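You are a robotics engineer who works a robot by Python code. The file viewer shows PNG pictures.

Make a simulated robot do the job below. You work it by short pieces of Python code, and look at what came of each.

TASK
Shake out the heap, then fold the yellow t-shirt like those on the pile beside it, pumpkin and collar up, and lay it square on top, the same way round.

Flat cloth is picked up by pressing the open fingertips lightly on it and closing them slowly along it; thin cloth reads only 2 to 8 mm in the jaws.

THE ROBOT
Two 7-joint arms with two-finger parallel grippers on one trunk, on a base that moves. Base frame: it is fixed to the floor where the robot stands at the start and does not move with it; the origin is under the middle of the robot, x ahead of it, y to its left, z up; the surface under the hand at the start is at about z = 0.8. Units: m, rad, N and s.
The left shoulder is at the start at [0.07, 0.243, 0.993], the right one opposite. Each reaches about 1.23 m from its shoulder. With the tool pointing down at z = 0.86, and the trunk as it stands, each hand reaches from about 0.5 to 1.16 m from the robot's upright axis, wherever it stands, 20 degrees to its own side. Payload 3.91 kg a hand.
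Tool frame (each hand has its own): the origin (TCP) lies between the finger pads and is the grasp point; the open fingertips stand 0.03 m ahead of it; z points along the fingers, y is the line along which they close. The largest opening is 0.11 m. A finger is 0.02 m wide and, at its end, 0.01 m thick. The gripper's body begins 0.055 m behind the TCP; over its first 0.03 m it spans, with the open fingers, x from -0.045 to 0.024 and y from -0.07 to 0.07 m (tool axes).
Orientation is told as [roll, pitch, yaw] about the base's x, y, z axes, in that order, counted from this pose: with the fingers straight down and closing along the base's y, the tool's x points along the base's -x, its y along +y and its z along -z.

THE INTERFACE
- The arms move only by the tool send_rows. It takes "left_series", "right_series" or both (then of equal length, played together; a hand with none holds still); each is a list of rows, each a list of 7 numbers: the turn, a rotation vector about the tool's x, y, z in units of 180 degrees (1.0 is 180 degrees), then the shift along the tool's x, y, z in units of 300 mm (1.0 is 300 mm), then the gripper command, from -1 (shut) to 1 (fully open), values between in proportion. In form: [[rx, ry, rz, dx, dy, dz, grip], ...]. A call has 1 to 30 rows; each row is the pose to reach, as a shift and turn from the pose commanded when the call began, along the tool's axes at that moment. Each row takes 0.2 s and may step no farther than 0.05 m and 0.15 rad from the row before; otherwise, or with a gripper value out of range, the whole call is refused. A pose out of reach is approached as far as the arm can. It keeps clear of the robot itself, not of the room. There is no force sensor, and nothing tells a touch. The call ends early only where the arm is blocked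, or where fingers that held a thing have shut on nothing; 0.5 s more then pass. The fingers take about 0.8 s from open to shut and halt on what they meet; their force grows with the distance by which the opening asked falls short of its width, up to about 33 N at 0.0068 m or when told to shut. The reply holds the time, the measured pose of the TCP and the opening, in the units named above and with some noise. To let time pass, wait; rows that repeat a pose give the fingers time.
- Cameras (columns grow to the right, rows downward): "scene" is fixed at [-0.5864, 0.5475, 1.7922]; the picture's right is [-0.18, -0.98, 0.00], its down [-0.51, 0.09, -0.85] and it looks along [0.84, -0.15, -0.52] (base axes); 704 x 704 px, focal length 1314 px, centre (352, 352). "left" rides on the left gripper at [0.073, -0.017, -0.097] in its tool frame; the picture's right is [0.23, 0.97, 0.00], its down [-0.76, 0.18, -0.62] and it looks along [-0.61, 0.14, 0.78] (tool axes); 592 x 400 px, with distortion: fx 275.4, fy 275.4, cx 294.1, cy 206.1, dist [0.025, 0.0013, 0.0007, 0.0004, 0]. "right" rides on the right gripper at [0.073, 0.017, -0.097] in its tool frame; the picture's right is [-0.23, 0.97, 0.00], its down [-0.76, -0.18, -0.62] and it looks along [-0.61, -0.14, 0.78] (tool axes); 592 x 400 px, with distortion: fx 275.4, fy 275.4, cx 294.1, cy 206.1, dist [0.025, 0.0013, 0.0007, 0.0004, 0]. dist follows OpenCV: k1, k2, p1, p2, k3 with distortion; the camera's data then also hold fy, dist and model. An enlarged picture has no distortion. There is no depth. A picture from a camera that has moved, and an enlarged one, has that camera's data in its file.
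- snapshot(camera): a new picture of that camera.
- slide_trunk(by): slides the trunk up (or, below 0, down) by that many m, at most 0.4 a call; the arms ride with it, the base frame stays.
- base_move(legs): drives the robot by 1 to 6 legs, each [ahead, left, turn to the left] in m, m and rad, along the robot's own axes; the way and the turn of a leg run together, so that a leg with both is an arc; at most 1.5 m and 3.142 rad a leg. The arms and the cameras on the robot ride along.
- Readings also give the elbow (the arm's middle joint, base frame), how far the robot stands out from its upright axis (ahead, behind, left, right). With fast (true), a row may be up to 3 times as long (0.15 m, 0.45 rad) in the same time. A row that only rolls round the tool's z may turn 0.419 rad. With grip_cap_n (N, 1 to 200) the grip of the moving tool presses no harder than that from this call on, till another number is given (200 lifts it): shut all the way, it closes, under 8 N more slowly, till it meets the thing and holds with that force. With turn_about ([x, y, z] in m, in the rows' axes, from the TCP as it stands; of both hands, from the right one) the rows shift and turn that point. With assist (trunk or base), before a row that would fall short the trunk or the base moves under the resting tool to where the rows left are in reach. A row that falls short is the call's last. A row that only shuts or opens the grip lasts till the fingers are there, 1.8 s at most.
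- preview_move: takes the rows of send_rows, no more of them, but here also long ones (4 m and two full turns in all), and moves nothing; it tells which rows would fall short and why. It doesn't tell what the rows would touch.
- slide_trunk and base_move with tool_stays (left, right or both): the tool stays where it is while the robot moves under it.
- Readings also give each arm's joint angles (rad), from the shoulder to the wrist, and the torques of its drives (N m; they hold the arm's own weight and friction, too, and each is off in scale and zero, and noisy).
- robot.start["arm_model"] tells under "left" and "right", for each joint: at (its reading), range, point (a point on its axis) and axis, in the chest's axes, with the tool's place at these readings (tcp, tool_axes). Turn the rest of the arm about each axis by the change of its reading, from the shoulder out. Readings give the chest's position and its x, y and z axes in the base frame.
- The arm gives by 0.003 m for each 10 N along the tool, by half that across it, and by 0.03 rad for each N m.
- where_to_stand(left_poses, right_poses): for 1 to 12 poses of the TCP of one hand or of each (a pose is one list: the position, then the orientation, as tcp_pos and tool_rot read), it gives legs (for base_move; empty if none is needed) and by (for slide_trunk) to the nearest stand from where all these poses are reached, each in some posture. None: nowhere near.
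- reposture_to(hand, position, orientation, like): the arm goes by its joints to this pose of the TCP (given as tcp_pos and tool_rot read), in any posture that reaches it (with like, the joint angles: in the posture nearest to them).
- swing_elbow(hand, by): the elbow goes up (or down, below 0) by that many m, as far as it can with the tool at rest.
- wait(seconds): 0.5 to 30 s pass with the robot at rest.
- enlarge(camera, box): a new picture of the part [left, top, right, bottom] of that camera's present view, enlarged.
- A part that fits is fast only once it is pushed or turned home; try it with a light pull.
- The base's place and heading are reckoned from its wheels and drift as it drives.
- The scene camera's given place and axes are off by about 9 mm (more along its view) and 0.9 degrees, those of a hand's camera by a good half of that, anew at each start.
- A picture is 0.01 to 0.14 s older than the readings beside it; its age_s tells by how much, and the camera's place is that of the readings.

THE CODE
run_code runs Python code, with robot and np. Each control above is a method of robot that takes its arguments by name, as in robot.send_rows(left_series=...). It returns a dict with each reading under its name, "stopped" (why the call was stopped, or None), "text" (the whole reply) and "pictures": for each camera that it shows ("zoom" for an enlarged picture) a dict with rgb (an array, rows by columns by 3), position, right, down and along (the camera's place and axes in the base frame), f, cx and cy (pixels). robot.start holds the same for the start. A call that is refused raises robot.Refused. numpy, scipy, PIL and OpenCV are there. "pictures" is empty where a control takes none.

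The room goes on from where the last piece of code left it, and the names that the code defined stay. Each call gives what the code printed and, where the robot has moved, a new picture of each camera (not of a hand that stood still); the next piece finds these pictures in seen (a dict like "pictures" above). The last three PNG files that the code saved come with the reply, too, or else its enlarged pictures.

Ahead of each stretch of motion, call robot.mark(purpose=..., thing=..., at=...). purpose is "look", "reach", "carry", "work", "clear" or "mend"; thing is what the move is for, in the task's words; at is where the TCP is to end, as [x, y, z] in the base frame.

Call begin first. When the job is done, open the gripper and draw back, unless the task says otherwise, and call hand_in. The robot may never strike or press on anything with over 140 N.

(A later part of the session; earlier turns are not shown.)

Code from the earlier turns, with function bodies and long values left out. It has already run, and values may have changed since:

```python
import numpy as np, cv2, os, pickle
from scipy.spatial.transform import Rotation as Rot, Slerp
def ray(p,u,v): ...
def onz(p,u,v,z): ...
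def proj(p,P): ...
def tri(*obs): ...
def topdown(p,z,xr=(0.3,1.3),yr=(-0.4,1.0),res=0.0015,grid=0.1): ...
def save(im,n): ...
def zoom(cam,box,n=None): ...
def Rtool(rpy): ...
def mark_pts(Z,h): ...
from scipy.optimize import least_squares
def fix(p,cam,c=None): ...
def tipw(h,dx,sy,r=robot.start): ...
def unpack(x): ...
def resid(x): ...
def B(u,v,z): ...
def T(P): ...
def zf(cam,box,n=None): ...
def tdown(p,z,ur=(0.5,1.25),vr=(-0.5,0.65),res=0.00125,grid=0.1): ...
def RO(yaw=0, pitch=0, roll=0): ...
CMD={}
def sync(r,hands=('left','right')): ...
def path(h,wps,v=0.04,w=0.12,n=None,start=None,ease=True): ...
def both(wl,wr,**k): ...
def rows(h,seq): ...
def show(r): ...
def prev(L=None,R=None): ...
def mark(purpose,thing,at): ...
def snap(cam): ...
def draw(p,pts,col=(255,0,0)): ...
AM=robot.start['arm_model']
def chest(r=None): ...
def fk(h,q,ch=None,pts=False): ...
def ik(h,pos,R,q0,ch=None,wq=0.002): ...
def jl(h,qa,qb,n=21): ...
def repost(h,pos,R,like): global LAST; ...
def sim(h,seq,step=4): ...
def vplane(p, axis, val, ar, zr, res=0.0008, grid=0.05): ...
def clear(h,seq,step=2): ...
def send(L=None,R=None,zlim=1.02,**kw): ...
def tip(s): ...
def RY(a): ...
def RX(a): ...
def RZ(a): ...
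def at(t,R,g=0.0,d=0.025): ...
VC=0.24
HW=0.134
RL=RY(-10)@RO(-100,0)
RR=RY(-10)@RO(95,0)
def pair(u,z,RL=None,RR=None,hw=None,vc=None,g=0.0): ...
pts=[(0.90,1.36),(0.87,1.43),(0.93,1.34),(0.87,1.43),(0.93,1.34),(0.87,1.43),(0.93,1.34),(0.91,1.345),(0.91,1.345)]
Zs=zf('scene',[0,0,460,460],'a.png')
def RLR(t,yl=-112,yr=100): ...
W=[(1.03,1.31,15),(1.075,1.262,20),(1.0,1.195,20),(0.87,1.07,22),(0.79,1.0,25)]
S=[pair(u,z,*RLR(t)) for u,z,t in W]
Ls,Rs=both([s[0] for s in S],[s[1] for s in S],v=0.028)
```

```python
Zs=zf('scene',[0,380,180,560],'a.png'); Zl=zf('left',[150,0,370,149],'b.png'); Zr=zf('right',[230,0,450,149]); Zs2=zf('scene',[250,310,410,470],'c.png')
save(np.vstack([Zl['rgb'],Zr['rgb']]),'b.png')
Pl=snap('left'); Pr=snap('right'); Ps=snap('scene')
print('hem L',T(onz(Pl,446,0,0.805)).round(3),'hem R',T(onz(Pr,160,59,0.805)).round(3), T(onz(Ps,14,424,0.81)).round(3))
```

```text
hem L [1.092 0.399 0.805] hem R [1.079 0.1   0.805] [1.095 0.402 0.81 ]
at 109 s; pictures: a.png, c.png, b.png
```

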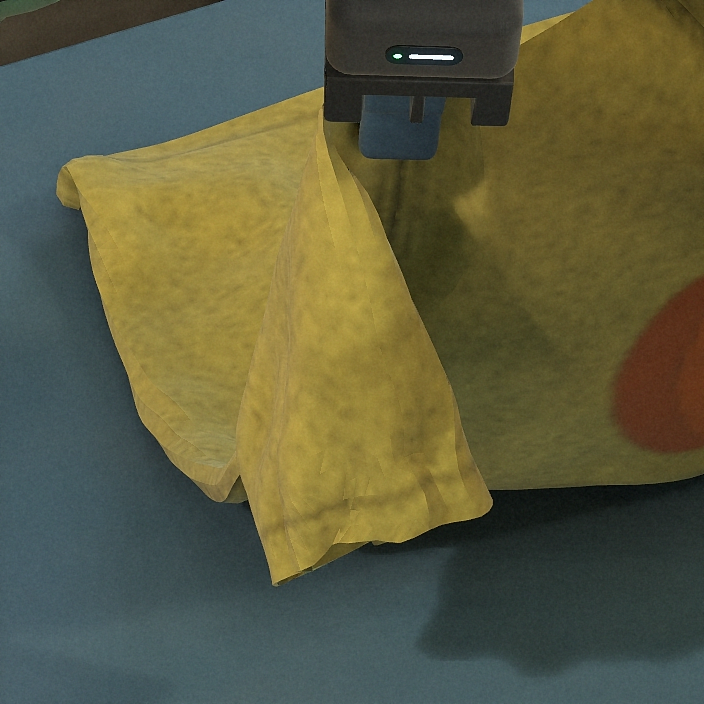

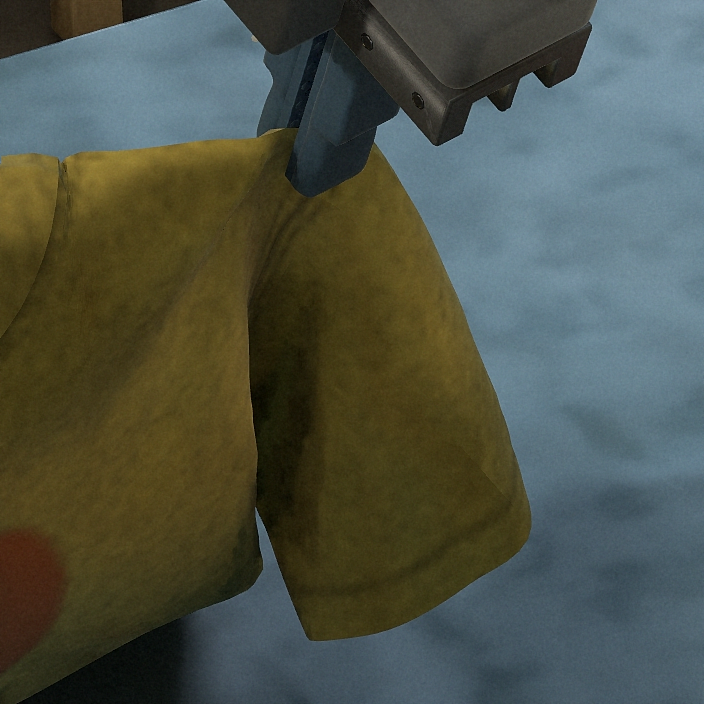

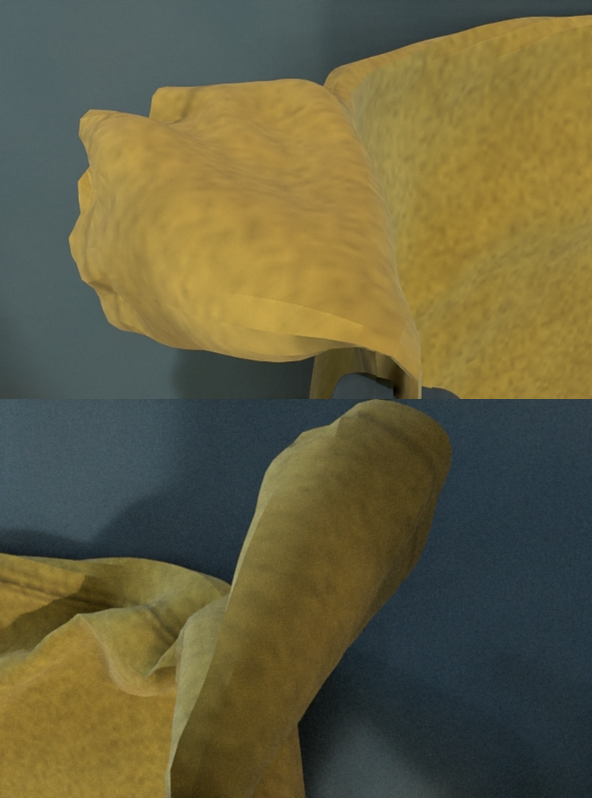

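```python
RL,RR=RLR(27)
wl=[at((0.79,0.44,0.965),RL),at((0.775,0.43,0.915),RL),at((0.745,0.365,0.875),RY(-32)@RO(-105,0))]
wr=[at((0.79,0.176,1.0),RR),at((0.775,0.175,0.985),RR),at((0.745,0.115,0.96),RY(-30)@RO(100,0))]
Ls,Rs=both(wl,wr,v=0.025)
print([round(float(np.linalg.norm(tip(a)-tip(b))),3) for a,b in zip(Ls,Rs)])
mark('carry','yellow t-shirt, laid face down with the sleeves out',Rs[-1][0])
r=send(Ls,Rs)
Zs=zf('scene',[0,380,240,620],'a.png')
```

```text
[0.269, 0.271, 0.271, 0.268, 0.267, 0.265, 0.264, 0.264, 0.264, 0.264]
left [0.7317 0.3656 0.8975] rpy [  31.2    8.  -102.9] w 0.0026 err [-0.      0.0006  0.0013] elb [0.5  0.84 1.14] q [1.59, 0.89, -1.77, 2.28, 0.88, -1.35, -0.34] tq [37.4, 0.02, 18.58, -0.38, -0.77, -0.26, 0.16]
right [0.7313 0.1158 0.9822] rpy [-29.6   5.2  98.8] w 0.0023 err [-0.0012  0.0008  0.0005] elb [ 0.54 -0.35  1.32] q [2.02, 0.66, -2.05, 2.24, 1.17, -1.21, -0.08] tq [28.66, -8.39, 17.2, -3.97, -0.41, -0.01, -0.3]
clock 111.4 stopped None chest z 1.1427
at 112 s; pictures: scene, right, left, a.png
```

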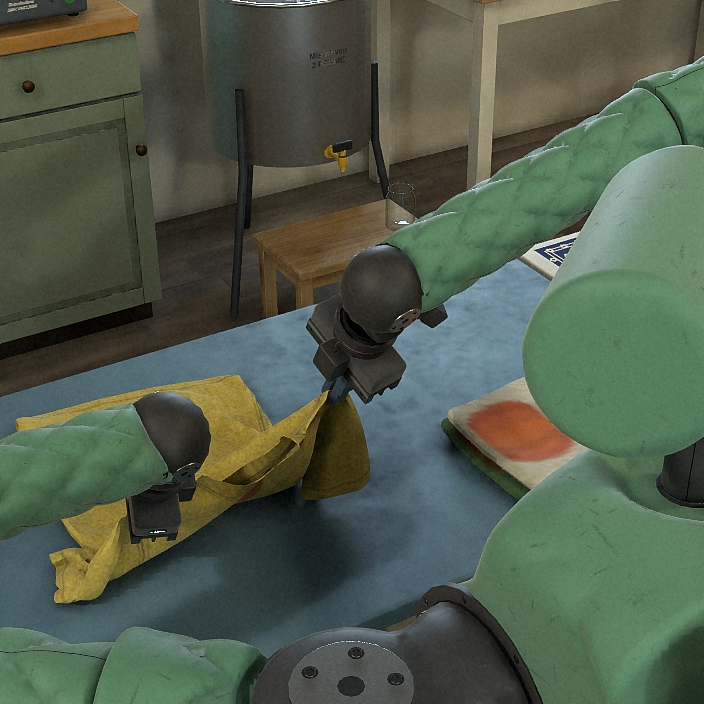

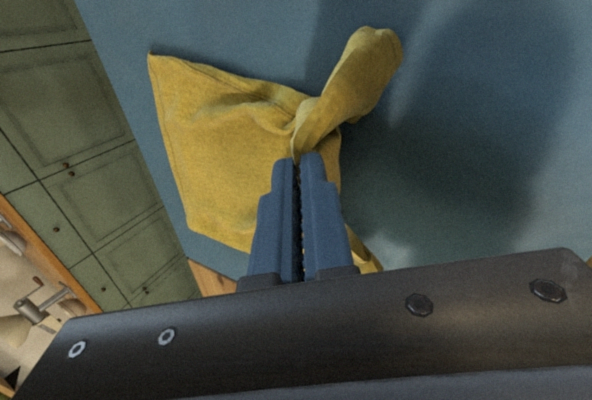

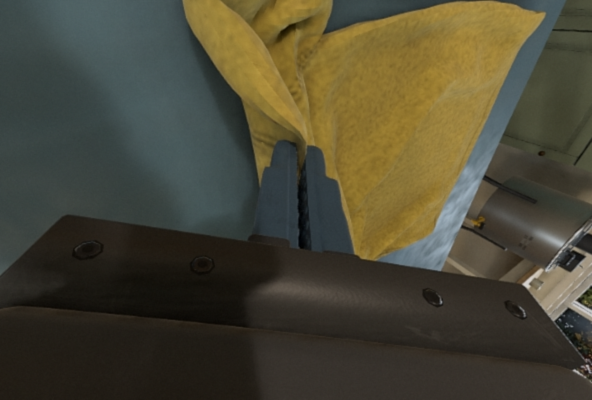

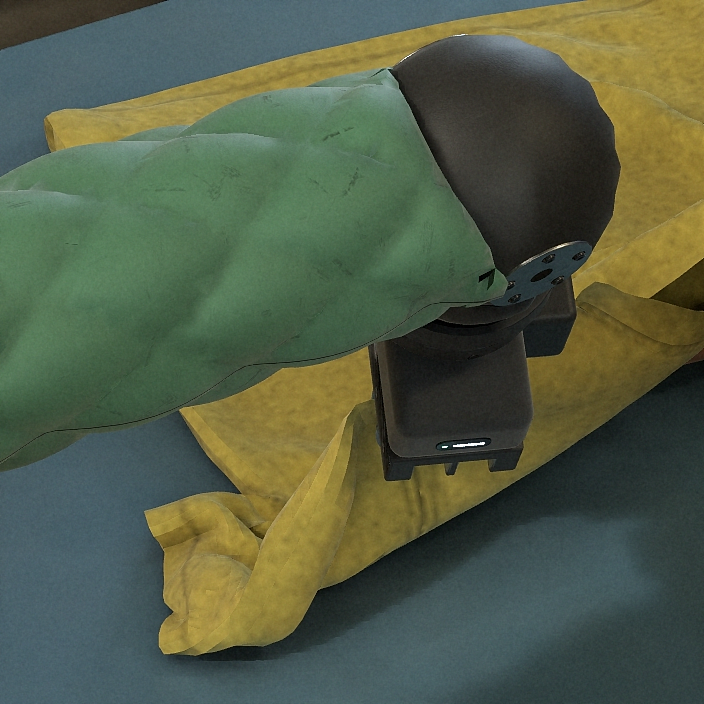

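```python
RL,RR=RLR(36,-98,95)
wl=[at((0.735,0.362,0.868),RL),at((0.715,0.374,0.86),RL)]
wr=[at((0.74,0.105,0.915),RR),at((0.715,0.14,0.865),RR)]
Ls,Rs=both(wl,wr,v=0.022)
print([round(float(np.linalg.norm(tip(a)-tip(b))),3) for a,b in zip(Ls,Rs)])
mark('carry','yellow t-shirt, laid face down with the sleeves out',Rs[-1][0])
r=send(Ls,Rs)
Zs=zf('scene',[240,380,480,620],'a.png')
mark('carry','yellow t-shirt, drawn straight toward the table edge',Rs[-1][0]-np.array([0.1,0,0]))
r=robot.base_move(legs=[[-0.10,0.0,0.0]]); LAST=r; sync(r); show(r); print(r['robot x, y, heading'])
```

```text
[0.264, 0.263, 0.261, 0.256, 0.248, 0.238, 0.234]
left [0.7003 0.3747 0.8819] rpy [ 35.9   4.7 -96.5] w 0.0026 err [0.     0.0007 0.0017] elb [0.48 0.86 1.12] q [1.52, 0.94, -1.77, 2.36, 0.74, -1.38, -0.16] tq [34.77, 0.56, 18.08, 0.57, -0.82, -0.44, 0.29]
right [0.6992 0.1398 0.886 ] rpy [-36.    3.   94.4] w 0.0023 err [-0.0011 -0.0002  0.0008] elb [ 0.58 -0.31  1.26] q [1.86, 0.59, -2.11, 2.3, 0.83, -1.28, 0.25] tq [29.3, -3.89, 16.45, -0.47, -0.23, -0.16, -0.32]
clock 113.7 stopped None chest z 1.1425
left [0.6004 0.3765 0.8808] rpy [ 35.9   4.7 -96.4] w 0.0026 err [0. 0. 0.] elb [0.38 0.86 1.12] q [1.52, 0.94, -1.77, 2.36, 0.73, -1.38, -0.16] tq [34.77, 0.66, 18.08, 1.17, -0.76, -0.4, 0.19]
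right [0.6006 0.1411 0.8855] rpy [-35.9   3.   94.5] w 0.0023 err [0. 0. 0.] elb [ 0.49 -0.31  1.26] q [1.86, 0.59, -2.11, 2.3, 0.83, -1.27, 0.25] tq [29.02, -3.03, 16.42, 0.14, -0.56, -0.04, -0.35]
clock 115.6 stopped None chest z 1.1424
[-0.11, 0.1729, 0.369]
at 116 s; pictures: scene, right, left, a.png
```

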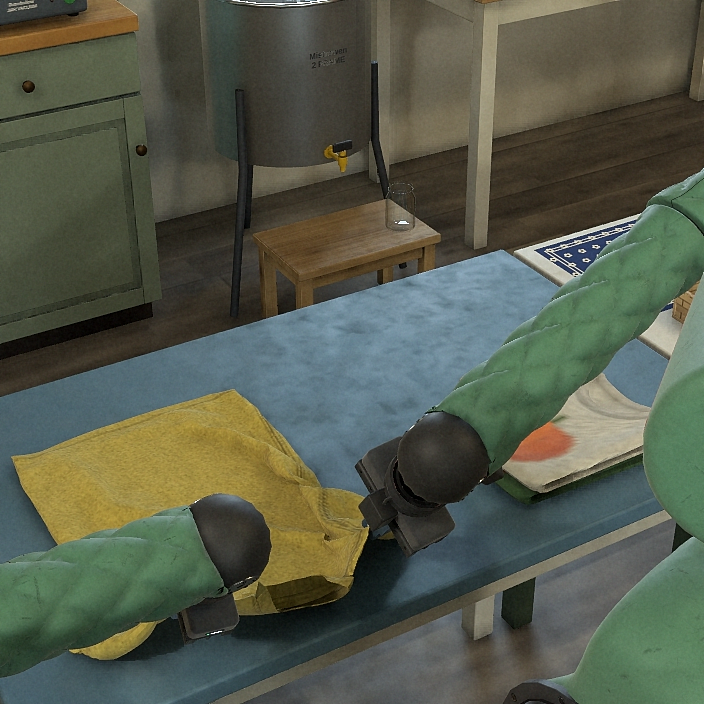

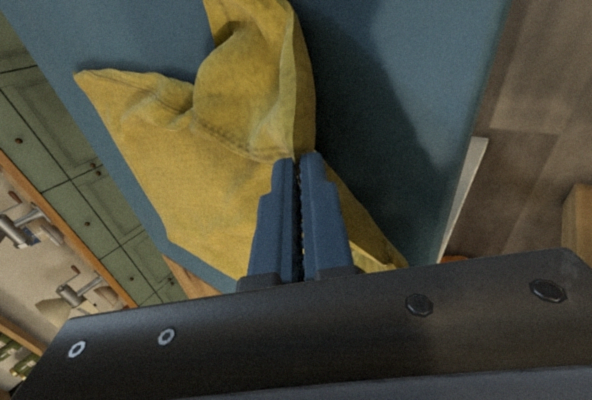

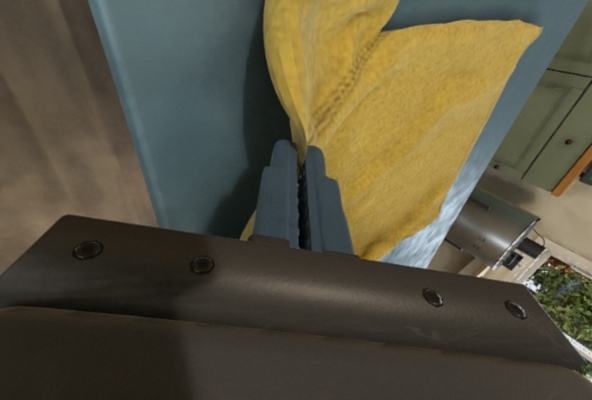

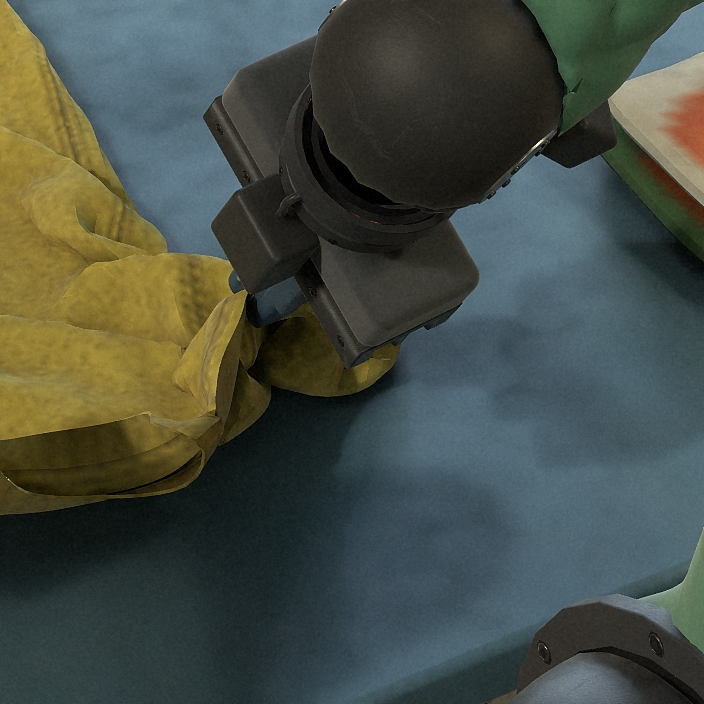

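```python
RL,RR=RLR(48,-90,90)
Ls,Rs=both([at((0.59,VC+0.136,0.84),RLR(42,-93,92)[0]),at((0.562,VC+0.136,0.819),RL)],[at((0.59,VC-0.13,0.842),RLR(42,-93,92)[1]),at((0.562,VC-0.134,0.819),RR)],v=0.018)
print(clear('left',Ls),clear('right',Rs)); prev(Ls,Rs)
mark('carry','yellow t-shirt, laid face down on the table',Rs[-1][0])
r=send(Ls,Rs)
Ps=snap('scene'); Pl=snap('left'); Pr=snap('right')
save(np.hstack([tdown(p,0.806,(0.45,1.15),(-0.1,0.58),0.0013) for p in (Ps,Pl,Pr)]),'a.png')
```

```text
(np.float64(1.062), np.float64(0.0), [1.36, 0.96, -1.83, 2.46, 0.3, -1.45, 0.12]) (np.float64(1.185), np.float64(0.0), [1.72, 0.62, -2.2, 2.42, 0.42, -1.47, 0.5])
every row is in reach
left [0.5427 0.3758 0.8362] rpy [ 48.2   0.1 -89.9] w 0.0026 err [-0.0007 -0.0002  0.0005] elb [0.36 0.87 1.06] q [1.36, 0.96, -1.83, 2.48, 0.3, -1.47, 0.12] tq [31.37, 4.21, 15.46, 3.87, -0.95, -0.5, 0.23]
right [0.5432 0.1058 0.8362] rpy [-48.    0.   90.2] w 0.0023 err [-0.0002 -0.0002  0.0005] elb [ 0.49 -0.33  1.19] q [1.73, 0.63, -2.2, 2.44, 0.41, -1.48, 0.51] tq [25.31, -2.37, 14.27, 3.3, -0.57, -0.36, -0.33]
clock 117.9 stopped None chest z 1.1423
at 118 s; pictures: scene, right, left, a.png
```

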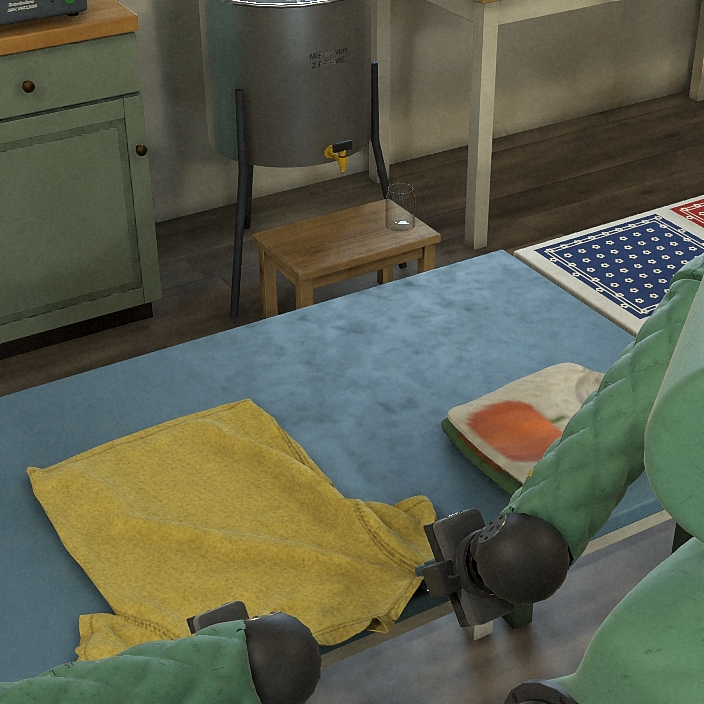

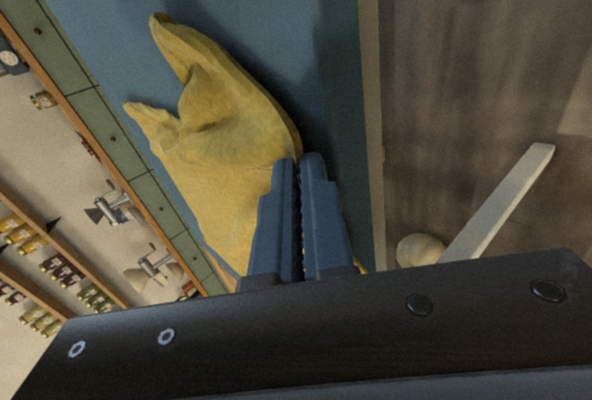

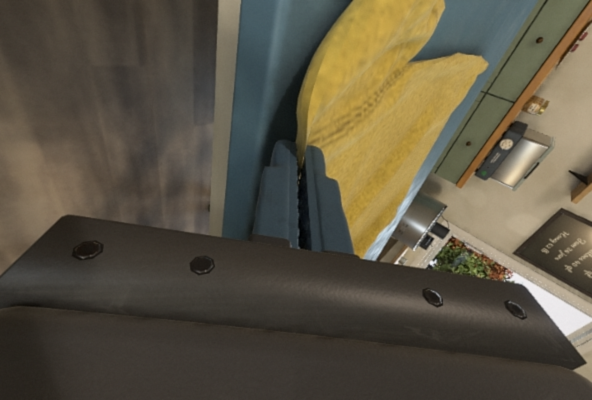

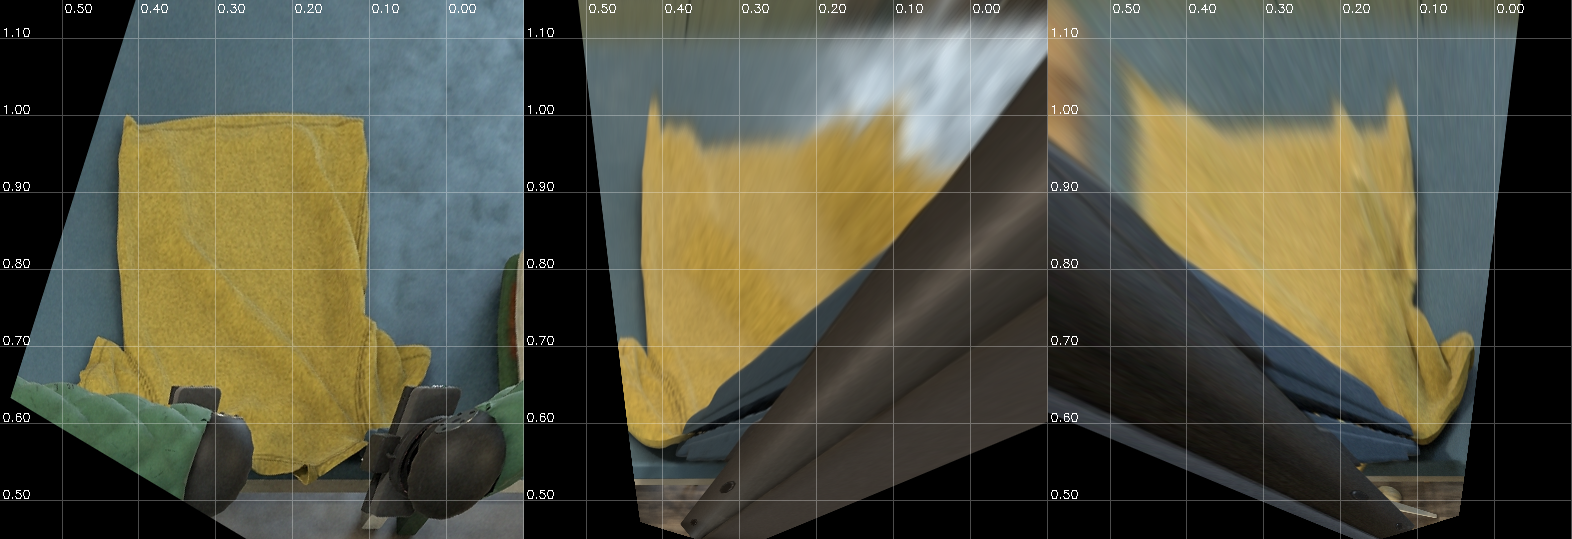

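```python
Zs=zf('scene',[200,380,460,640],'a.png'); Zs2=zf('scene',[0,420,260,680],'b.png'); Zr=zf('right',[100,0,330,155],'c.png')
```

```text
at 118 s; pictures: a.png, b.png, c.png
```

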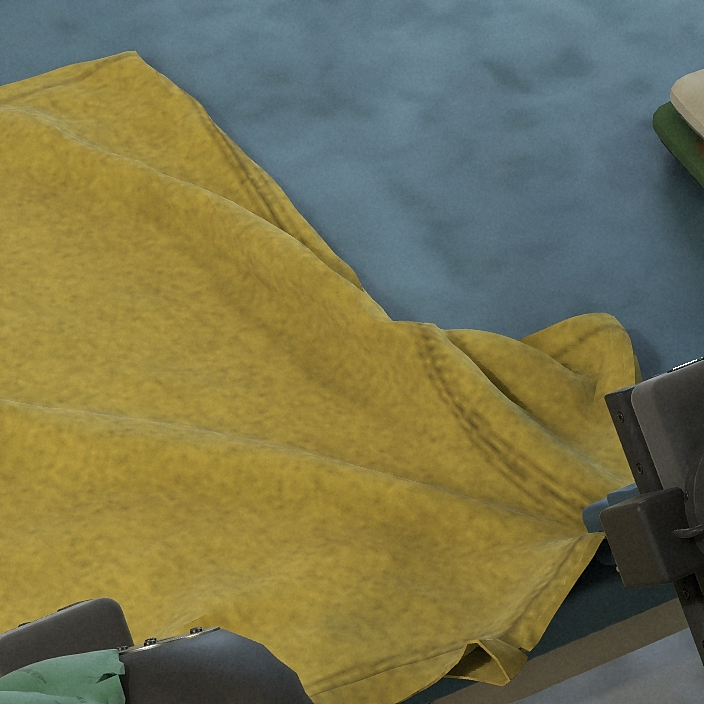

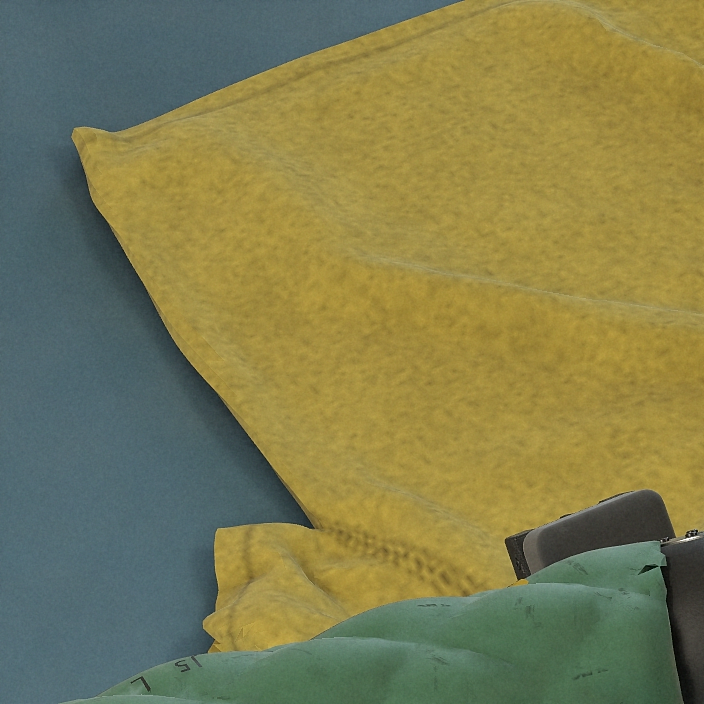

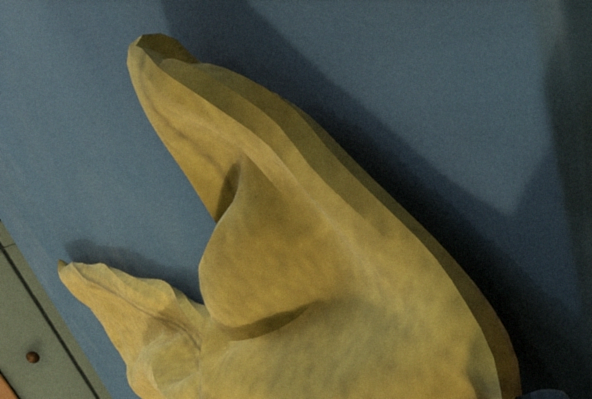

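```python
def segd(a,b,c,d):
    s=np.linspace(0,1,25)[:,None]; A=a+(b-a)*s; C=c+(d-c)*s
    return np.linalg.norm(A[:,None]-C[None],axis=-1).min()
def caps(h,q):
    p,R,J=fk(h,q,pts=True)
    return [(J[1],J[3],0.08),(J[3],J[4],0.075),(J[4],J[5],0.055),(J[5],p-R[:,2]*0.09,0.06),(p-R[:,2]*0.075+R[:,1]*0.05,p-R[:,2]*0.075-R[:,1]*0.05,0.04),(p-R[:,2]*0.097+R[:,0]*0.073,p-R[:,2]*0.14+R[:,0]*0.06,0.025),(p-R[:,2]*0.06,p+R[:,2]*0.025,0.018)]
def gap(ql,qr): return min(segd(a,b,c,d)-r1-r2 for a,b,r1 in caps('left',ql) for c,d,r2 in caps('right',qr))
def sim2(Ls,Rs,step=3,q=None,verbose=True):
    n=max(len(Ls),len(Rs)); Ls=Ls+[Ls[-1]]*(n-len(Ls)); Rs=Rs+[Rs[-1]]*(n-len(Rs))
    ql,qr=q or (np.array(LAST['left_joint angles']),np.array(LAST['right_joint angles'])); out=[]
    for i in sorted(set(list(range(0,n,step))+[n-1])):
        ql,el=ik('left',Ls[i][0],Ls[i][1],ql); qr,er=ik('right',Rs[i][0],Rs[i][1],qr)
        out.append((gap(ql,qr),el,er,fk('left',ql,pts=True)[2][3][2],fk('right',qr,pts=True)[2][3][2]))
    o=np.array(out)
    if verbose: print('gap',o[:,0].round(2).tolist(),'err',o[:,1:3].max(0).round(4),'elbow z',o[:,3:].min(0).round(2),'\n  qL',ql.round(2).tolist(),'qR',qr.round(2).tolist())
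    return ql,qr
def RS(h,tilt,fwd=0,yaw=0): # closing along u; tilt>0: fingers point to +v
    return RY(-fwd)@RX(tilt)@RO((-90 if h=='left' else 90)+yaw,0)
for name,far in (('left far','left'),('right far','right')):
    near='right' if far=='left' else 'left'
    for side,(vs,vh,ve_s,ve_h,sg) in (('right flap',(0.03,0.11,0.26,0.19,1)),('left flap',(0.46,0.40,0.22,0.29,-1))):
        W={far:[at((0.8,(vh+(0.37 if far=='left' else 0.1))/2,1.0),RS(far,0)),at((0.965,vh,0.81),RS(far,30*sg)),at((0.965,(vh+ve_h)/2,0.87),RS(far,0)),at((0.965,ve_h,0.82),RS(far,-35*sg))],
           near:[at((0.55,(vs+(0.37 if near=='left' else 0.1))/2,0.95),RS(near,0)),at((0.64,vs,0.81),RS(near,30*sg)),at((0.64,(vs+ve_s)/2,0.92),RS(near,0)),at((0.64,ve_s,0.83),RS(near,-35*sg))]}
        print(name,side); sim2(W['left'],W['right'],1)
```

```text
left far right flap
gap [0.16, 0.12, 0.1, -0.0] err [0.0004 0.    ] elbow z [0.97 1.1 ] 
  qL [1.2, 0.28, -1.09, 0.98, 1.59, -1.33, -1.03] qR [1.73, 0.11, -2.02, 1.67, 1.66, -1.74, -0.07]
left far left flap
gap [0.11, -0.05, 0.08, 0.12] err [0. 0.] elbow z [0.99 1.02] 
  qL [1.46, 0.1, -1.68, 0.82, 1.12, -1.81, -0.87] qR [1.29, 0.71, -1.49, 1.97, 1.54, -0.98, -0.38]
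right far right flap
gap [0.1, -0.02, 0.09, 0.13] err [0. 0.] elbow z [0.98 1.03] 
  qL [1.12, 0.82, -1.28, 2.0, 1.56, -1.1, -0.52] qR [1.52, -0.06, -1.9, 0.66, 1.34, -1.74, -0.85]
right far left flap
gap [0.15, 0.12, 0.09, 0.01] err [0.     0.0455] elbow z [1.06 0.96] 
  qL [1.56, 0.31, -1.81, 1.78, 1.45, -1.94, -0.1] qR [1.19, 0.16, -1.02, 0.91, 1.47, -1.34, -0.99]
at 118 s; pictures: none, as the robot has not moved
```

```python
def ikz(h,pos,R,q0,ze):
    rg=np.array(AM[h]['range']); q0=np.clip(q0,rg[:,0]+0.031,rg[:,1]-0.031)
    def f(q):
        p,Rt,J=fk(h,q,pts=True); return np.concatenate([p-pos,0.3*Rot.from_matrix(R.T@Rt).as_rotvec(),0.001*(q-q0),[0.03*(J[3][2]-ze)]])
    s=least_squares(f,q0,bounds=(rg[:,0]+0.03,rg[:,1]-0.03)); return s.x,np.linalg.norm(s.fun[:6])
qn=np.array([1.9,0.5,-1.8,1.6,1.7,-1.5,-0.5])
for far,side,(vs,vh,ve_s,ve_h,sg) in (('right','R',(0.03,0.10,0.26,0.2,1)),('left','R',(0.03,0.10,0.26,0.2,1)),('left','L',(0.46,0.40,0.22,0.29,-1)),('right','L',(0.46,0.40,0.22,0.29,-1))):
    near='right' if far=='left' else 'left'
    for ze in (1.15,1.3):
        o=[]
        for (v1,v2,z1,z2,t1,t2) in ((vh,vs,0.81,0.81,25,15),(ve_h,ve_s,0.82,0.83,-35,-35)):
            a=at((0.965,v1,z1),RS(far,t1*sg)); b=at((0.64,v2,z2),RS(near,t2*sg))
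            qf,e1=ikz(far,a[0],a[1],qn,ze); qq,e2=ikz(near,b[0],b[1],qn,1.15)
            g=gap(qf,qq) if far=='left' else gap(qq,qf)
            o.append((round(g,3),round(e1,3),round(e2,3),fk(far,qf,pts=True)[2][3].round(2).tolist(),qf.round(1).tolist()))
        print(side,'far',far,ze,o)
```

```text
R far right 1.15 [(np.float64(0.042), np.float64(0.0), np.float64(0.0), [0.54, -0.22, 1.14], [1.6, 0.4, -2.0, 1.0, 2.2, -1.1, -1.2]), (np.float64(0.128), np.float64(0.0), np.float64(0.0), [0.57, 0.06, 1.14], [1.6, -0.1, -2.3, 0.6, 1.7, -1.6, -0.9])]
R far right 1.3 [(np.float64(0.061), np.float64(0.0), np.float64(0.0), [0.55, -0.16, 1.24], [1.8, 0.3, -2.5, 1.0, 2.8, -0.9, -1.4]), (np.float64(0.126), np.float64(0.0), np.float64(0.0), [0.56, 0.09, 1.17], [1.7, -0.2, -2.5, 0.6, 2.0, -1.5, -0.9])]
R far left 1.15 [(np.float64(0.089), np.float64(0.0), np.float64(0.0), [0.54, 0.24, 1.11], [1.6, -0.3, -2.5, 0.3, 2.1, -1.5, -1.0]), (np.float64(0.037), np.float64(0.0), np.float64(0.0), [0.56, 0.57, 1.14], [1.6, 0.3, -2.0, 1.0, 2.4, -1.0, -1.2])]
R far left 1.3 [(np.float64(0.089), np.float64(0.001), np.float64(0.0), [0.54, 0.24, 1.12], [1.6, -0.3, -2.5, 0.4, 2.1, -1.5, -1.0]), (np.float64(0.052), np.float64(0.0), np.float64(0.0), [0.56, 0.54, 1.2], [1.7, 0.2, -2.3, 1.0, 2.8, -0.9, -1.4])]
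L far left 1.15 [(np.float64(0.019), np.float64(0.0), np.float64(0.0), [0.52, 0.67, 1.14], [1.6, 0.5, -2.0, 1.0, 2.2, -1.1, -1.3]), (np.float64(0.136), np.float64(0.0), np.float64(0.0), [0.57, 0.44, 1.15], [1.6, 0.1, -2.1, 0.8, 1.5, -1.6, -0.8])]
L far left 1.3 [(np.float64(0.047), np.float64(0.0), np.float64(0.0), [0.54, 0.61, 1.24], [1.8, 0.4, -2.5, 1.0, 2.8, -0.9, -1.5]), (np.float64(0.137), np.float64(0.0), np.float64(0.0), [0.57, 0.38, 1.21], [1.7, -0.1, -2.5, 0.8, 2.0, -1.4, -0.9])]
L far right 1.15 [(np.float64(0.101), np.float64(0.037), np.float64(0.0), [0.52, 0.19, 1.07], [1.4, -0.4, -1.6, 0.3, 1.1, -1.7, -0.9]), (np.float64(0.045), np.float64(0.0), np.float64(0.0), [0.57, -0.11, 1.14], [1.6, 0.2, -2.0, 0.9, 2.4, -0.9, -1.2])]
L far right 1.3 [(np.float64(0.101), np.float64(0.037), np.float64(0.0), [0.52, 0.19, 1.07], [1.4, -0.4, -1.6, 0.3, 1.2, -1.7, -0.9]), (np.float64(0.054), np.float64(0.0), np.float64(0.0), [0.57, -0.07, 1.19], [1.7, 0.1, -2.3, 0.9, 2.8, -0.9, -1.3])]
at 118 s; pictures: none, as the robot has not moved
```

```python
def release_edge(h,w=0.028):
    p,R,_=CMD[h]; n=np.array([np.cos(np.radians(48)),0,np.sin(np.radians(48))])
    p1=p+n*0.008
    return [(p+n*0.004,R,0.014),(p1,R,w),(p1,R,w),(p1,R,w)],(p1,R,w)
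l0,sl_=release_edge('left'); r0,sr_=release_edge('right')
def wp(s,d): return (s[0]-s[1][:,2]*d,s[1],s[2])
wl=[wp(sl_,0.05),at((0.55,0.34,0.99),RS('left',0,15),0.045)]
wr=[wp(sr_,0.05),at((0.60,0.04,1.0),RS('right',5,15),0.045)]
n=max(len(path('left',wl,start=sl_)),len(path('right',wr,start=sr_)))
Ls=l0+path('left',wl,start=sl_,n=n); Rs=r0+path('right',wr,start=sr_,n=n)
sim2(Ls,Rs); prev(Ls,Rs)
mark('clear','yellow t-shirt, shoulders let go',Rs[-1][0])
r=send(Ls,Rs)
Ps=snap('scene'); Pl=snap('left'); Pr=snap('right')
save(np.hstack([tdown(p,0.808,(0.45,1.1),(-0.08,0.56),0.0012) for p in (Ps,Pl,Pr)]),'a.png')
```

```text
gap [0.15, 0.15, 0.14, 0.18, 0.19] err [0.0328 0.0141] elbow z [1.04 1.19] 
  qL [1.44, 0.85, -1.3, 2.34, 1.37, -1.73, -0.14] qR [1.99, 0.9, -1.91, 2.24, 1.53, -1.26, -0.24]
left hand would fall short: row 6, 7, 8, 9 (row 6: joint 4 at its end (1 is at the shoulder); short by 0.022 m and 0.0 rad; another posture of the arm reaches the last pose; with assist the robot looks for a place from which the rows are in reach)
Traceback (most recent call last):
  File "code52", line 14, in <module>
    r=send(Ls,Rs)
  File "code28", line 14, in send
    if c[0]<zlim or c[1]>0.004: raise RuntimeError(f'{h} elbow low or out of reach: {c}')
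                                ^^^^^^^^^^^^^^^^^^^^^^^^^^^^^^^^^^^^^^^^^^^^^^^^^^^^^^^^^
RuntimeError: left elbow low or out of reach: (np.float64(1.03), np.float64(0.0328), [1.39, 0.84, -1.24, 2.34, 1.35, -1.76, -0.15])
at 118 s; pictures: scene
```

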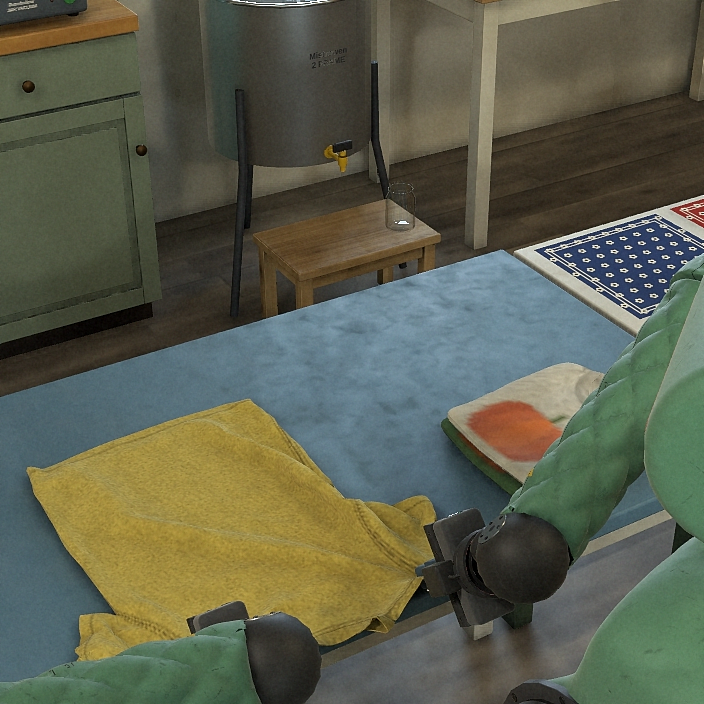

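```python
wl=[at((0.538,VC+0.136,0.845),RLR(32,-90,90)[0],0.028),at((0.535,VC+0.136,0.89),RLR(22,-90,90)[0],0.03),at((0.56,0.35,0.99),RS('left',0,8),0.045)]
wr=[at((0.538,VC-0.134,0.845),RLR(32,-90,90)[1],0.028),at((0.535,VC-0.134,0.89),RLR(22,-90,90)[1],0.03),at((0.62,0.04,1.0),RS('right',5,8),0.045)]
n=max(len(path('left',wl,start=sl_)),len(path('right',wr,start=sr_)))
Ls=l0+path('left',wl,start=sl_,n=n); Rs=r0+path('right',wr,start=sr_,n=n)
sim2(Ls,Rs); prev(Ls,Rs)
mark('clear','yellow t-shirt, shoulders let go',Rs[-1][0])
r=send(Ls,Rs)
Ps=snap('scene'); Pl=snap('left'); Pr=snap('right')
save(np.hstack([tdown(p,0.808,(0.45,1.1),(-0.08,0.56),0.0012) for p in (Ps,Pl,Pr)]),'a.png')
```

```text
gap [0.15, 0.15, 0.15, 0.17, 0.21] err [0. 0.] elbow z [1.06 1.19] 
  qL [1.65, 0.88, -1.53, 2.26, 1.54, -1.59, -0.19] qR [1.94, 0.87, -1.86, 2.14, 1.66, -1.32, -0.33]
every row is in reach
left [0.5569 0.3481 1.0139] rpy [  8.   0. -90.] w 0.0437 err [ 0.0004 -0.0019 -0.0009] elb [0.4  0.83 1.19] q [1.69, 0.87, -1.56, 2.28, 1.55, -1.58, -0.17] tq [37.38, -2.56, 19.1, -3.6, -0.47, -0.28, 0.16]
right [0.6167 0.0371 1.0243] rpy [-8.  -4.9 90.8] w 0.0434 err [ 0.0001 -0.0007 -0.0004] elb [ 0.38 -0.43  1.3 ] q [2.03, 0.87, -1.95, 2.16, 1.69, -1.26, -0.33] tq [26.73, -13.78, 17.97, -4.53, -0.03, 0.32, -0.29]
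clock 121.6 stopped None chest z 1.1429
at 122 s; pictures: scene, right, left, a.png
```

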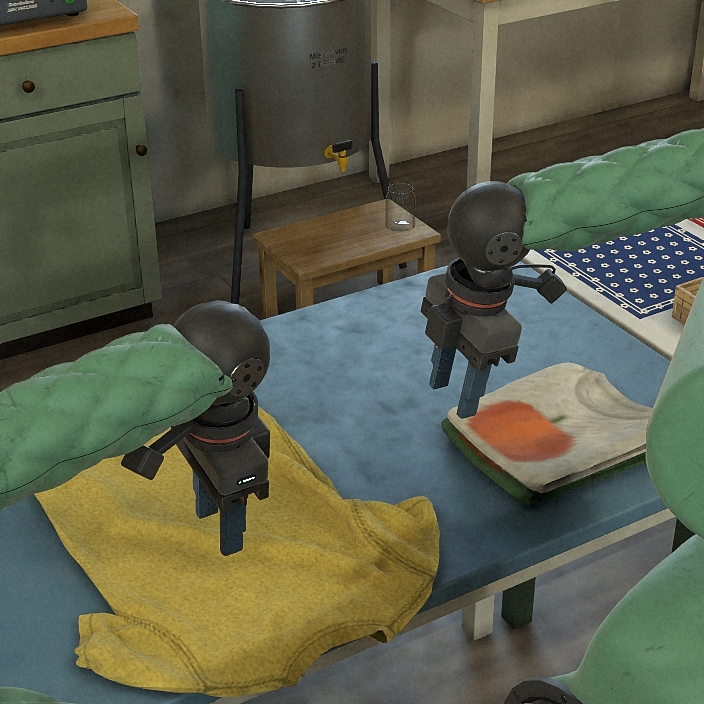

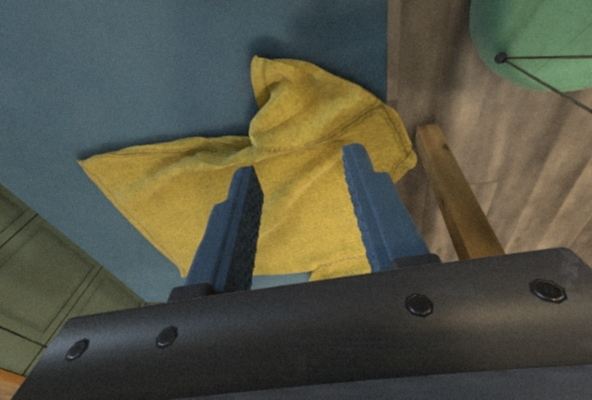

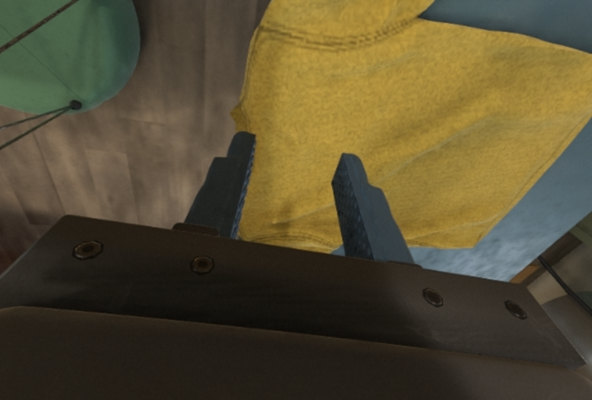

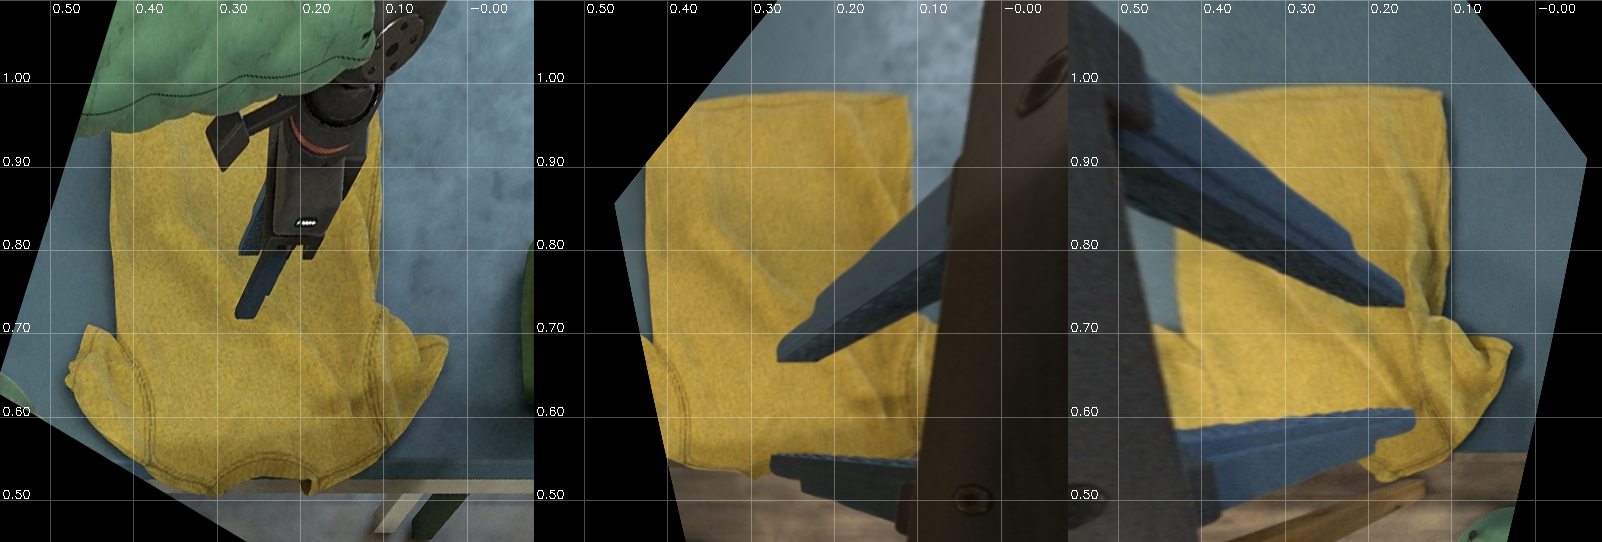

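```python
Zs=zf('scene',[320,470,470,620],'a.png'); Zr=zf('right',[220,35,420,170]); Zr2=zf('right',[60,110,260,245]); save(np.vstack([Zr['rgb'],Zr2['rgb']]),'b.png'); Zs2=zf('scene',[50,570,184,704],'c.png')
```

```text
at 122 s; pictures: a.png, b.png, c.png
```

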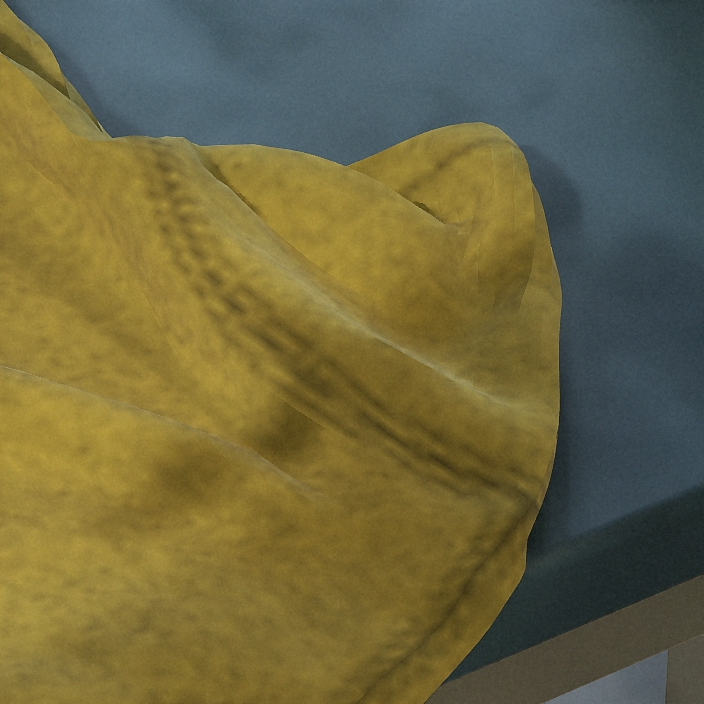

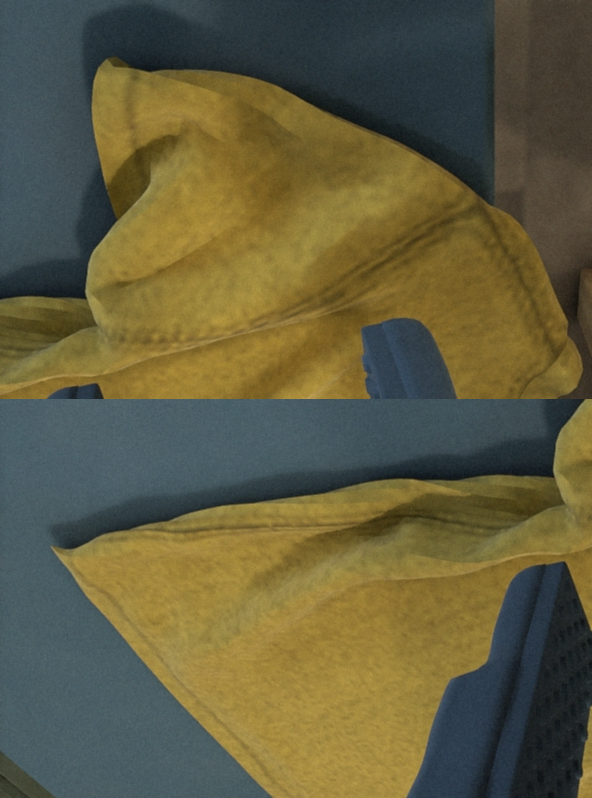

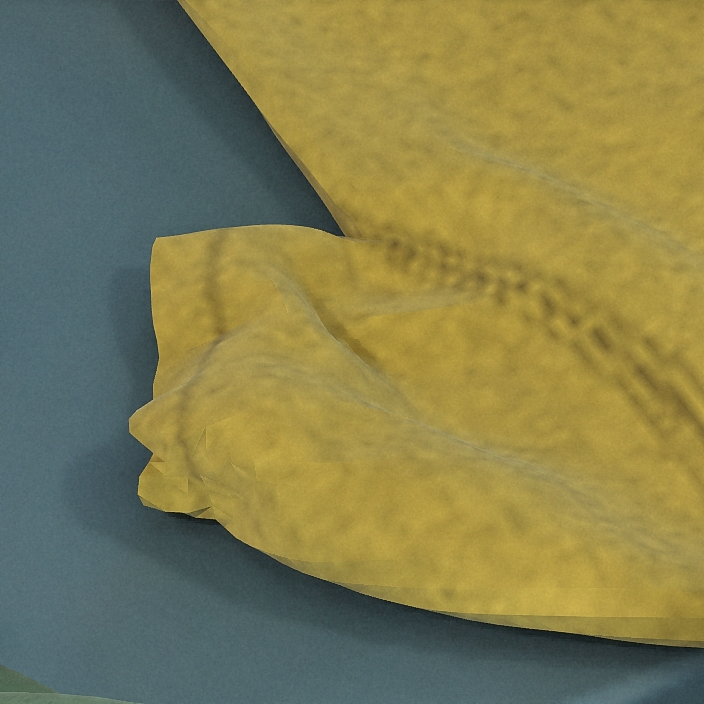

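```python
X,e=tri((Zs,512,140),(Zr,104,60)); print('cuff corner',T(X).round(3),e)
X,e=tri((Zs,537,500),(Zr,478,205)); print('shoulder pt',T(X).round(3),e)
X,e=tri((Zs,150,140),(Zr,100,335)); print('armpit',T(X).round(3),e)
X,e=tri((Pl,478,246),(Zr2,52,148)); print('hem corner',T(X).round(3),e)
wl=[at((0.60,0.22,0.96),RO(-50),0.045),at((0.655,0.055,0.885),RO(-15),0.045)]
wr=[at((0.85,0.07,0.96),RO(40),0.045),at((0.955,0.12,0.875),RO(0,-8),0.045)]
Ls,Rs=both(wl,wr)
sim2(Ls,Rs,2); prev(Ls,Rs)
```

```text
cuff corner [0.681 0.025 0.812] [0.0013, 0.0013]
shoulder pt [0.562 0.097 0.813] [0.0014, 0.0014]
armpit [0.709 0.117 0.831] [0.0022, 0.0022]
hem corner [1.    0.114 0.803] [0.0023, 0.0023]
gap [0.2, 0.18, 0.15, 0.14, 0.14, 0.12, 0.07, 0.04] err [0. 0.] elbow z [1.13 1.23] 
  qL [1.56, 0.26, -1.63, 1.73, 1.55, -1.5, 1.2] qR [1.77, 0.32, -2.06, 1.17, 1.81, -1.17, 0.79]
every row is in reach
at 122 s; pictures: scene
```

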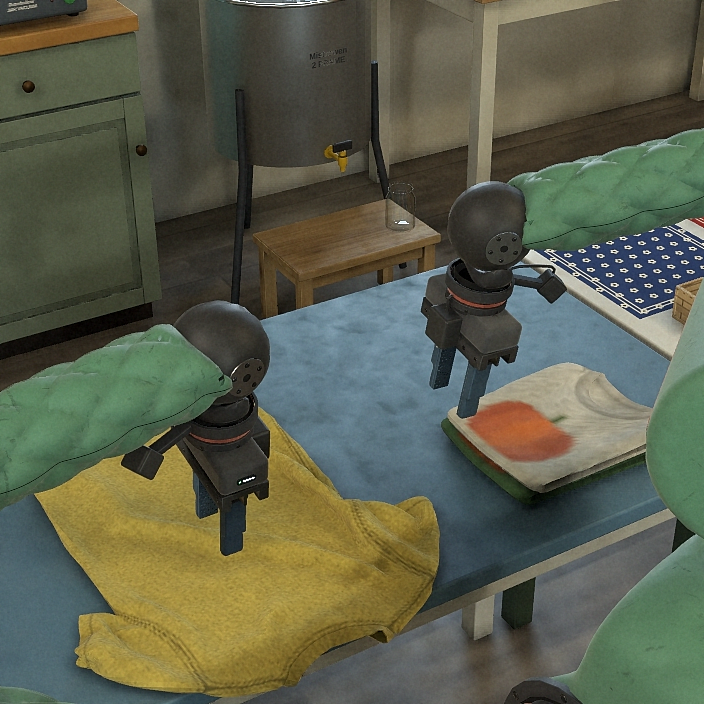

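```python
RLs=RO(-20,-15); RRh=RO(0,-3)
wl=[at((0.61,0.22,0.95),RO(-55,-5),0.045),at((0.662,0.05,0.862),RLs,0.045)]
wr=[at((0.85,0.07,0.96),RO(40),0.045),at((0.965,0.125,0.862),RRh,0.042)]
Ls,Rs=both(wl,wr)
sim2(Ls,Rs,2); prev(Ls,Rs)
mark('reach','right sleeve and right hem corner of the yellow t-shirt',Rs[-1][0])
r=send(Ls,Rs)
print('gap',gap(LAST['left_joint angles'],LAST['right_joint angles']))
Pl=snap('left'); Pr=snap('right')
save(np.hstack([tdown(Pl,0.812,(0.56,0.8),(-0.06,0.18),0.0004,0.02),tdown(Pr,0.806,(0.86,1.1),(0.02,0.26),0.0004,0.02)]),'a.png')
```

```text
gap [0.2, 0.17, 0.14, 0.13, 0.14, 0.15, 0.11, 0.07] err [0. 0.] elbow z [1.1  1.21] 
  qL [1.49, 0.3, -1.62, 1.84, 1.23, -1.42, 1.22] qR [1.73, 0.27, -2.04, 1.05, 1.89, -1.24, 0.7]
every row is in reach
left [0.6558 0.0518 0.8857] rpy [  0.  -15.1 -20.1] w 0.0437 err [-0.0001 -0.0004 -0.0004] elb [0.56 0.57 1.11] q [1.51, 0.3, -1.63, 1.86, 1.23, -1.42, 1.24] tq [48.33, -0.6, 21.47, -0.55, -0.42, -0.18, 0.08]
right [0.9632 0.1247 0.8877] rpy [ 0.3 -3.1 -0.1] w 0.0434 err [-0.0005 -0.0003  0.0007] elb [ 0.55 -0.17  1.22] q [1.75, 0.3, -2.04, 1.1, 1.88, -1.23, 0.73] tq [40.85, -0.87, 15.79, -6.7, -0.06, -0.03, -0.33]
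clock 125.8 stopped None chest z 1.142
gap 0.08143163653807602
Traceback (most recent call last):
  File "code56", line 11, in <module>
    save(np.hstack([tdown(Pl,0.812,(0.56,0.8),(-0.06,0.18),0.0004,0.02),tdown(Pr,0.806,(0.86,1.1),(0.02,0.26),0.0004,0.02)]),'a.png')
         ~~~~~~~~~^^^^^^^^^^^^^^^^^^^^^^^^^^^^^^^^^^^^^^^^^^^^^^^^^^^^^^^^^^^^^^^^^^^^^^^^^^^^^^^^^^^^^^^^^^^^^^^^^^^^^^^^^^
ValueError: all the input array dimensions except for the concatenation axis must match exactly, but along dimension 0, the array at index 0 has size 600 and the array at index 1 has size 601
at 126 s; pictures: scene, right, left
```

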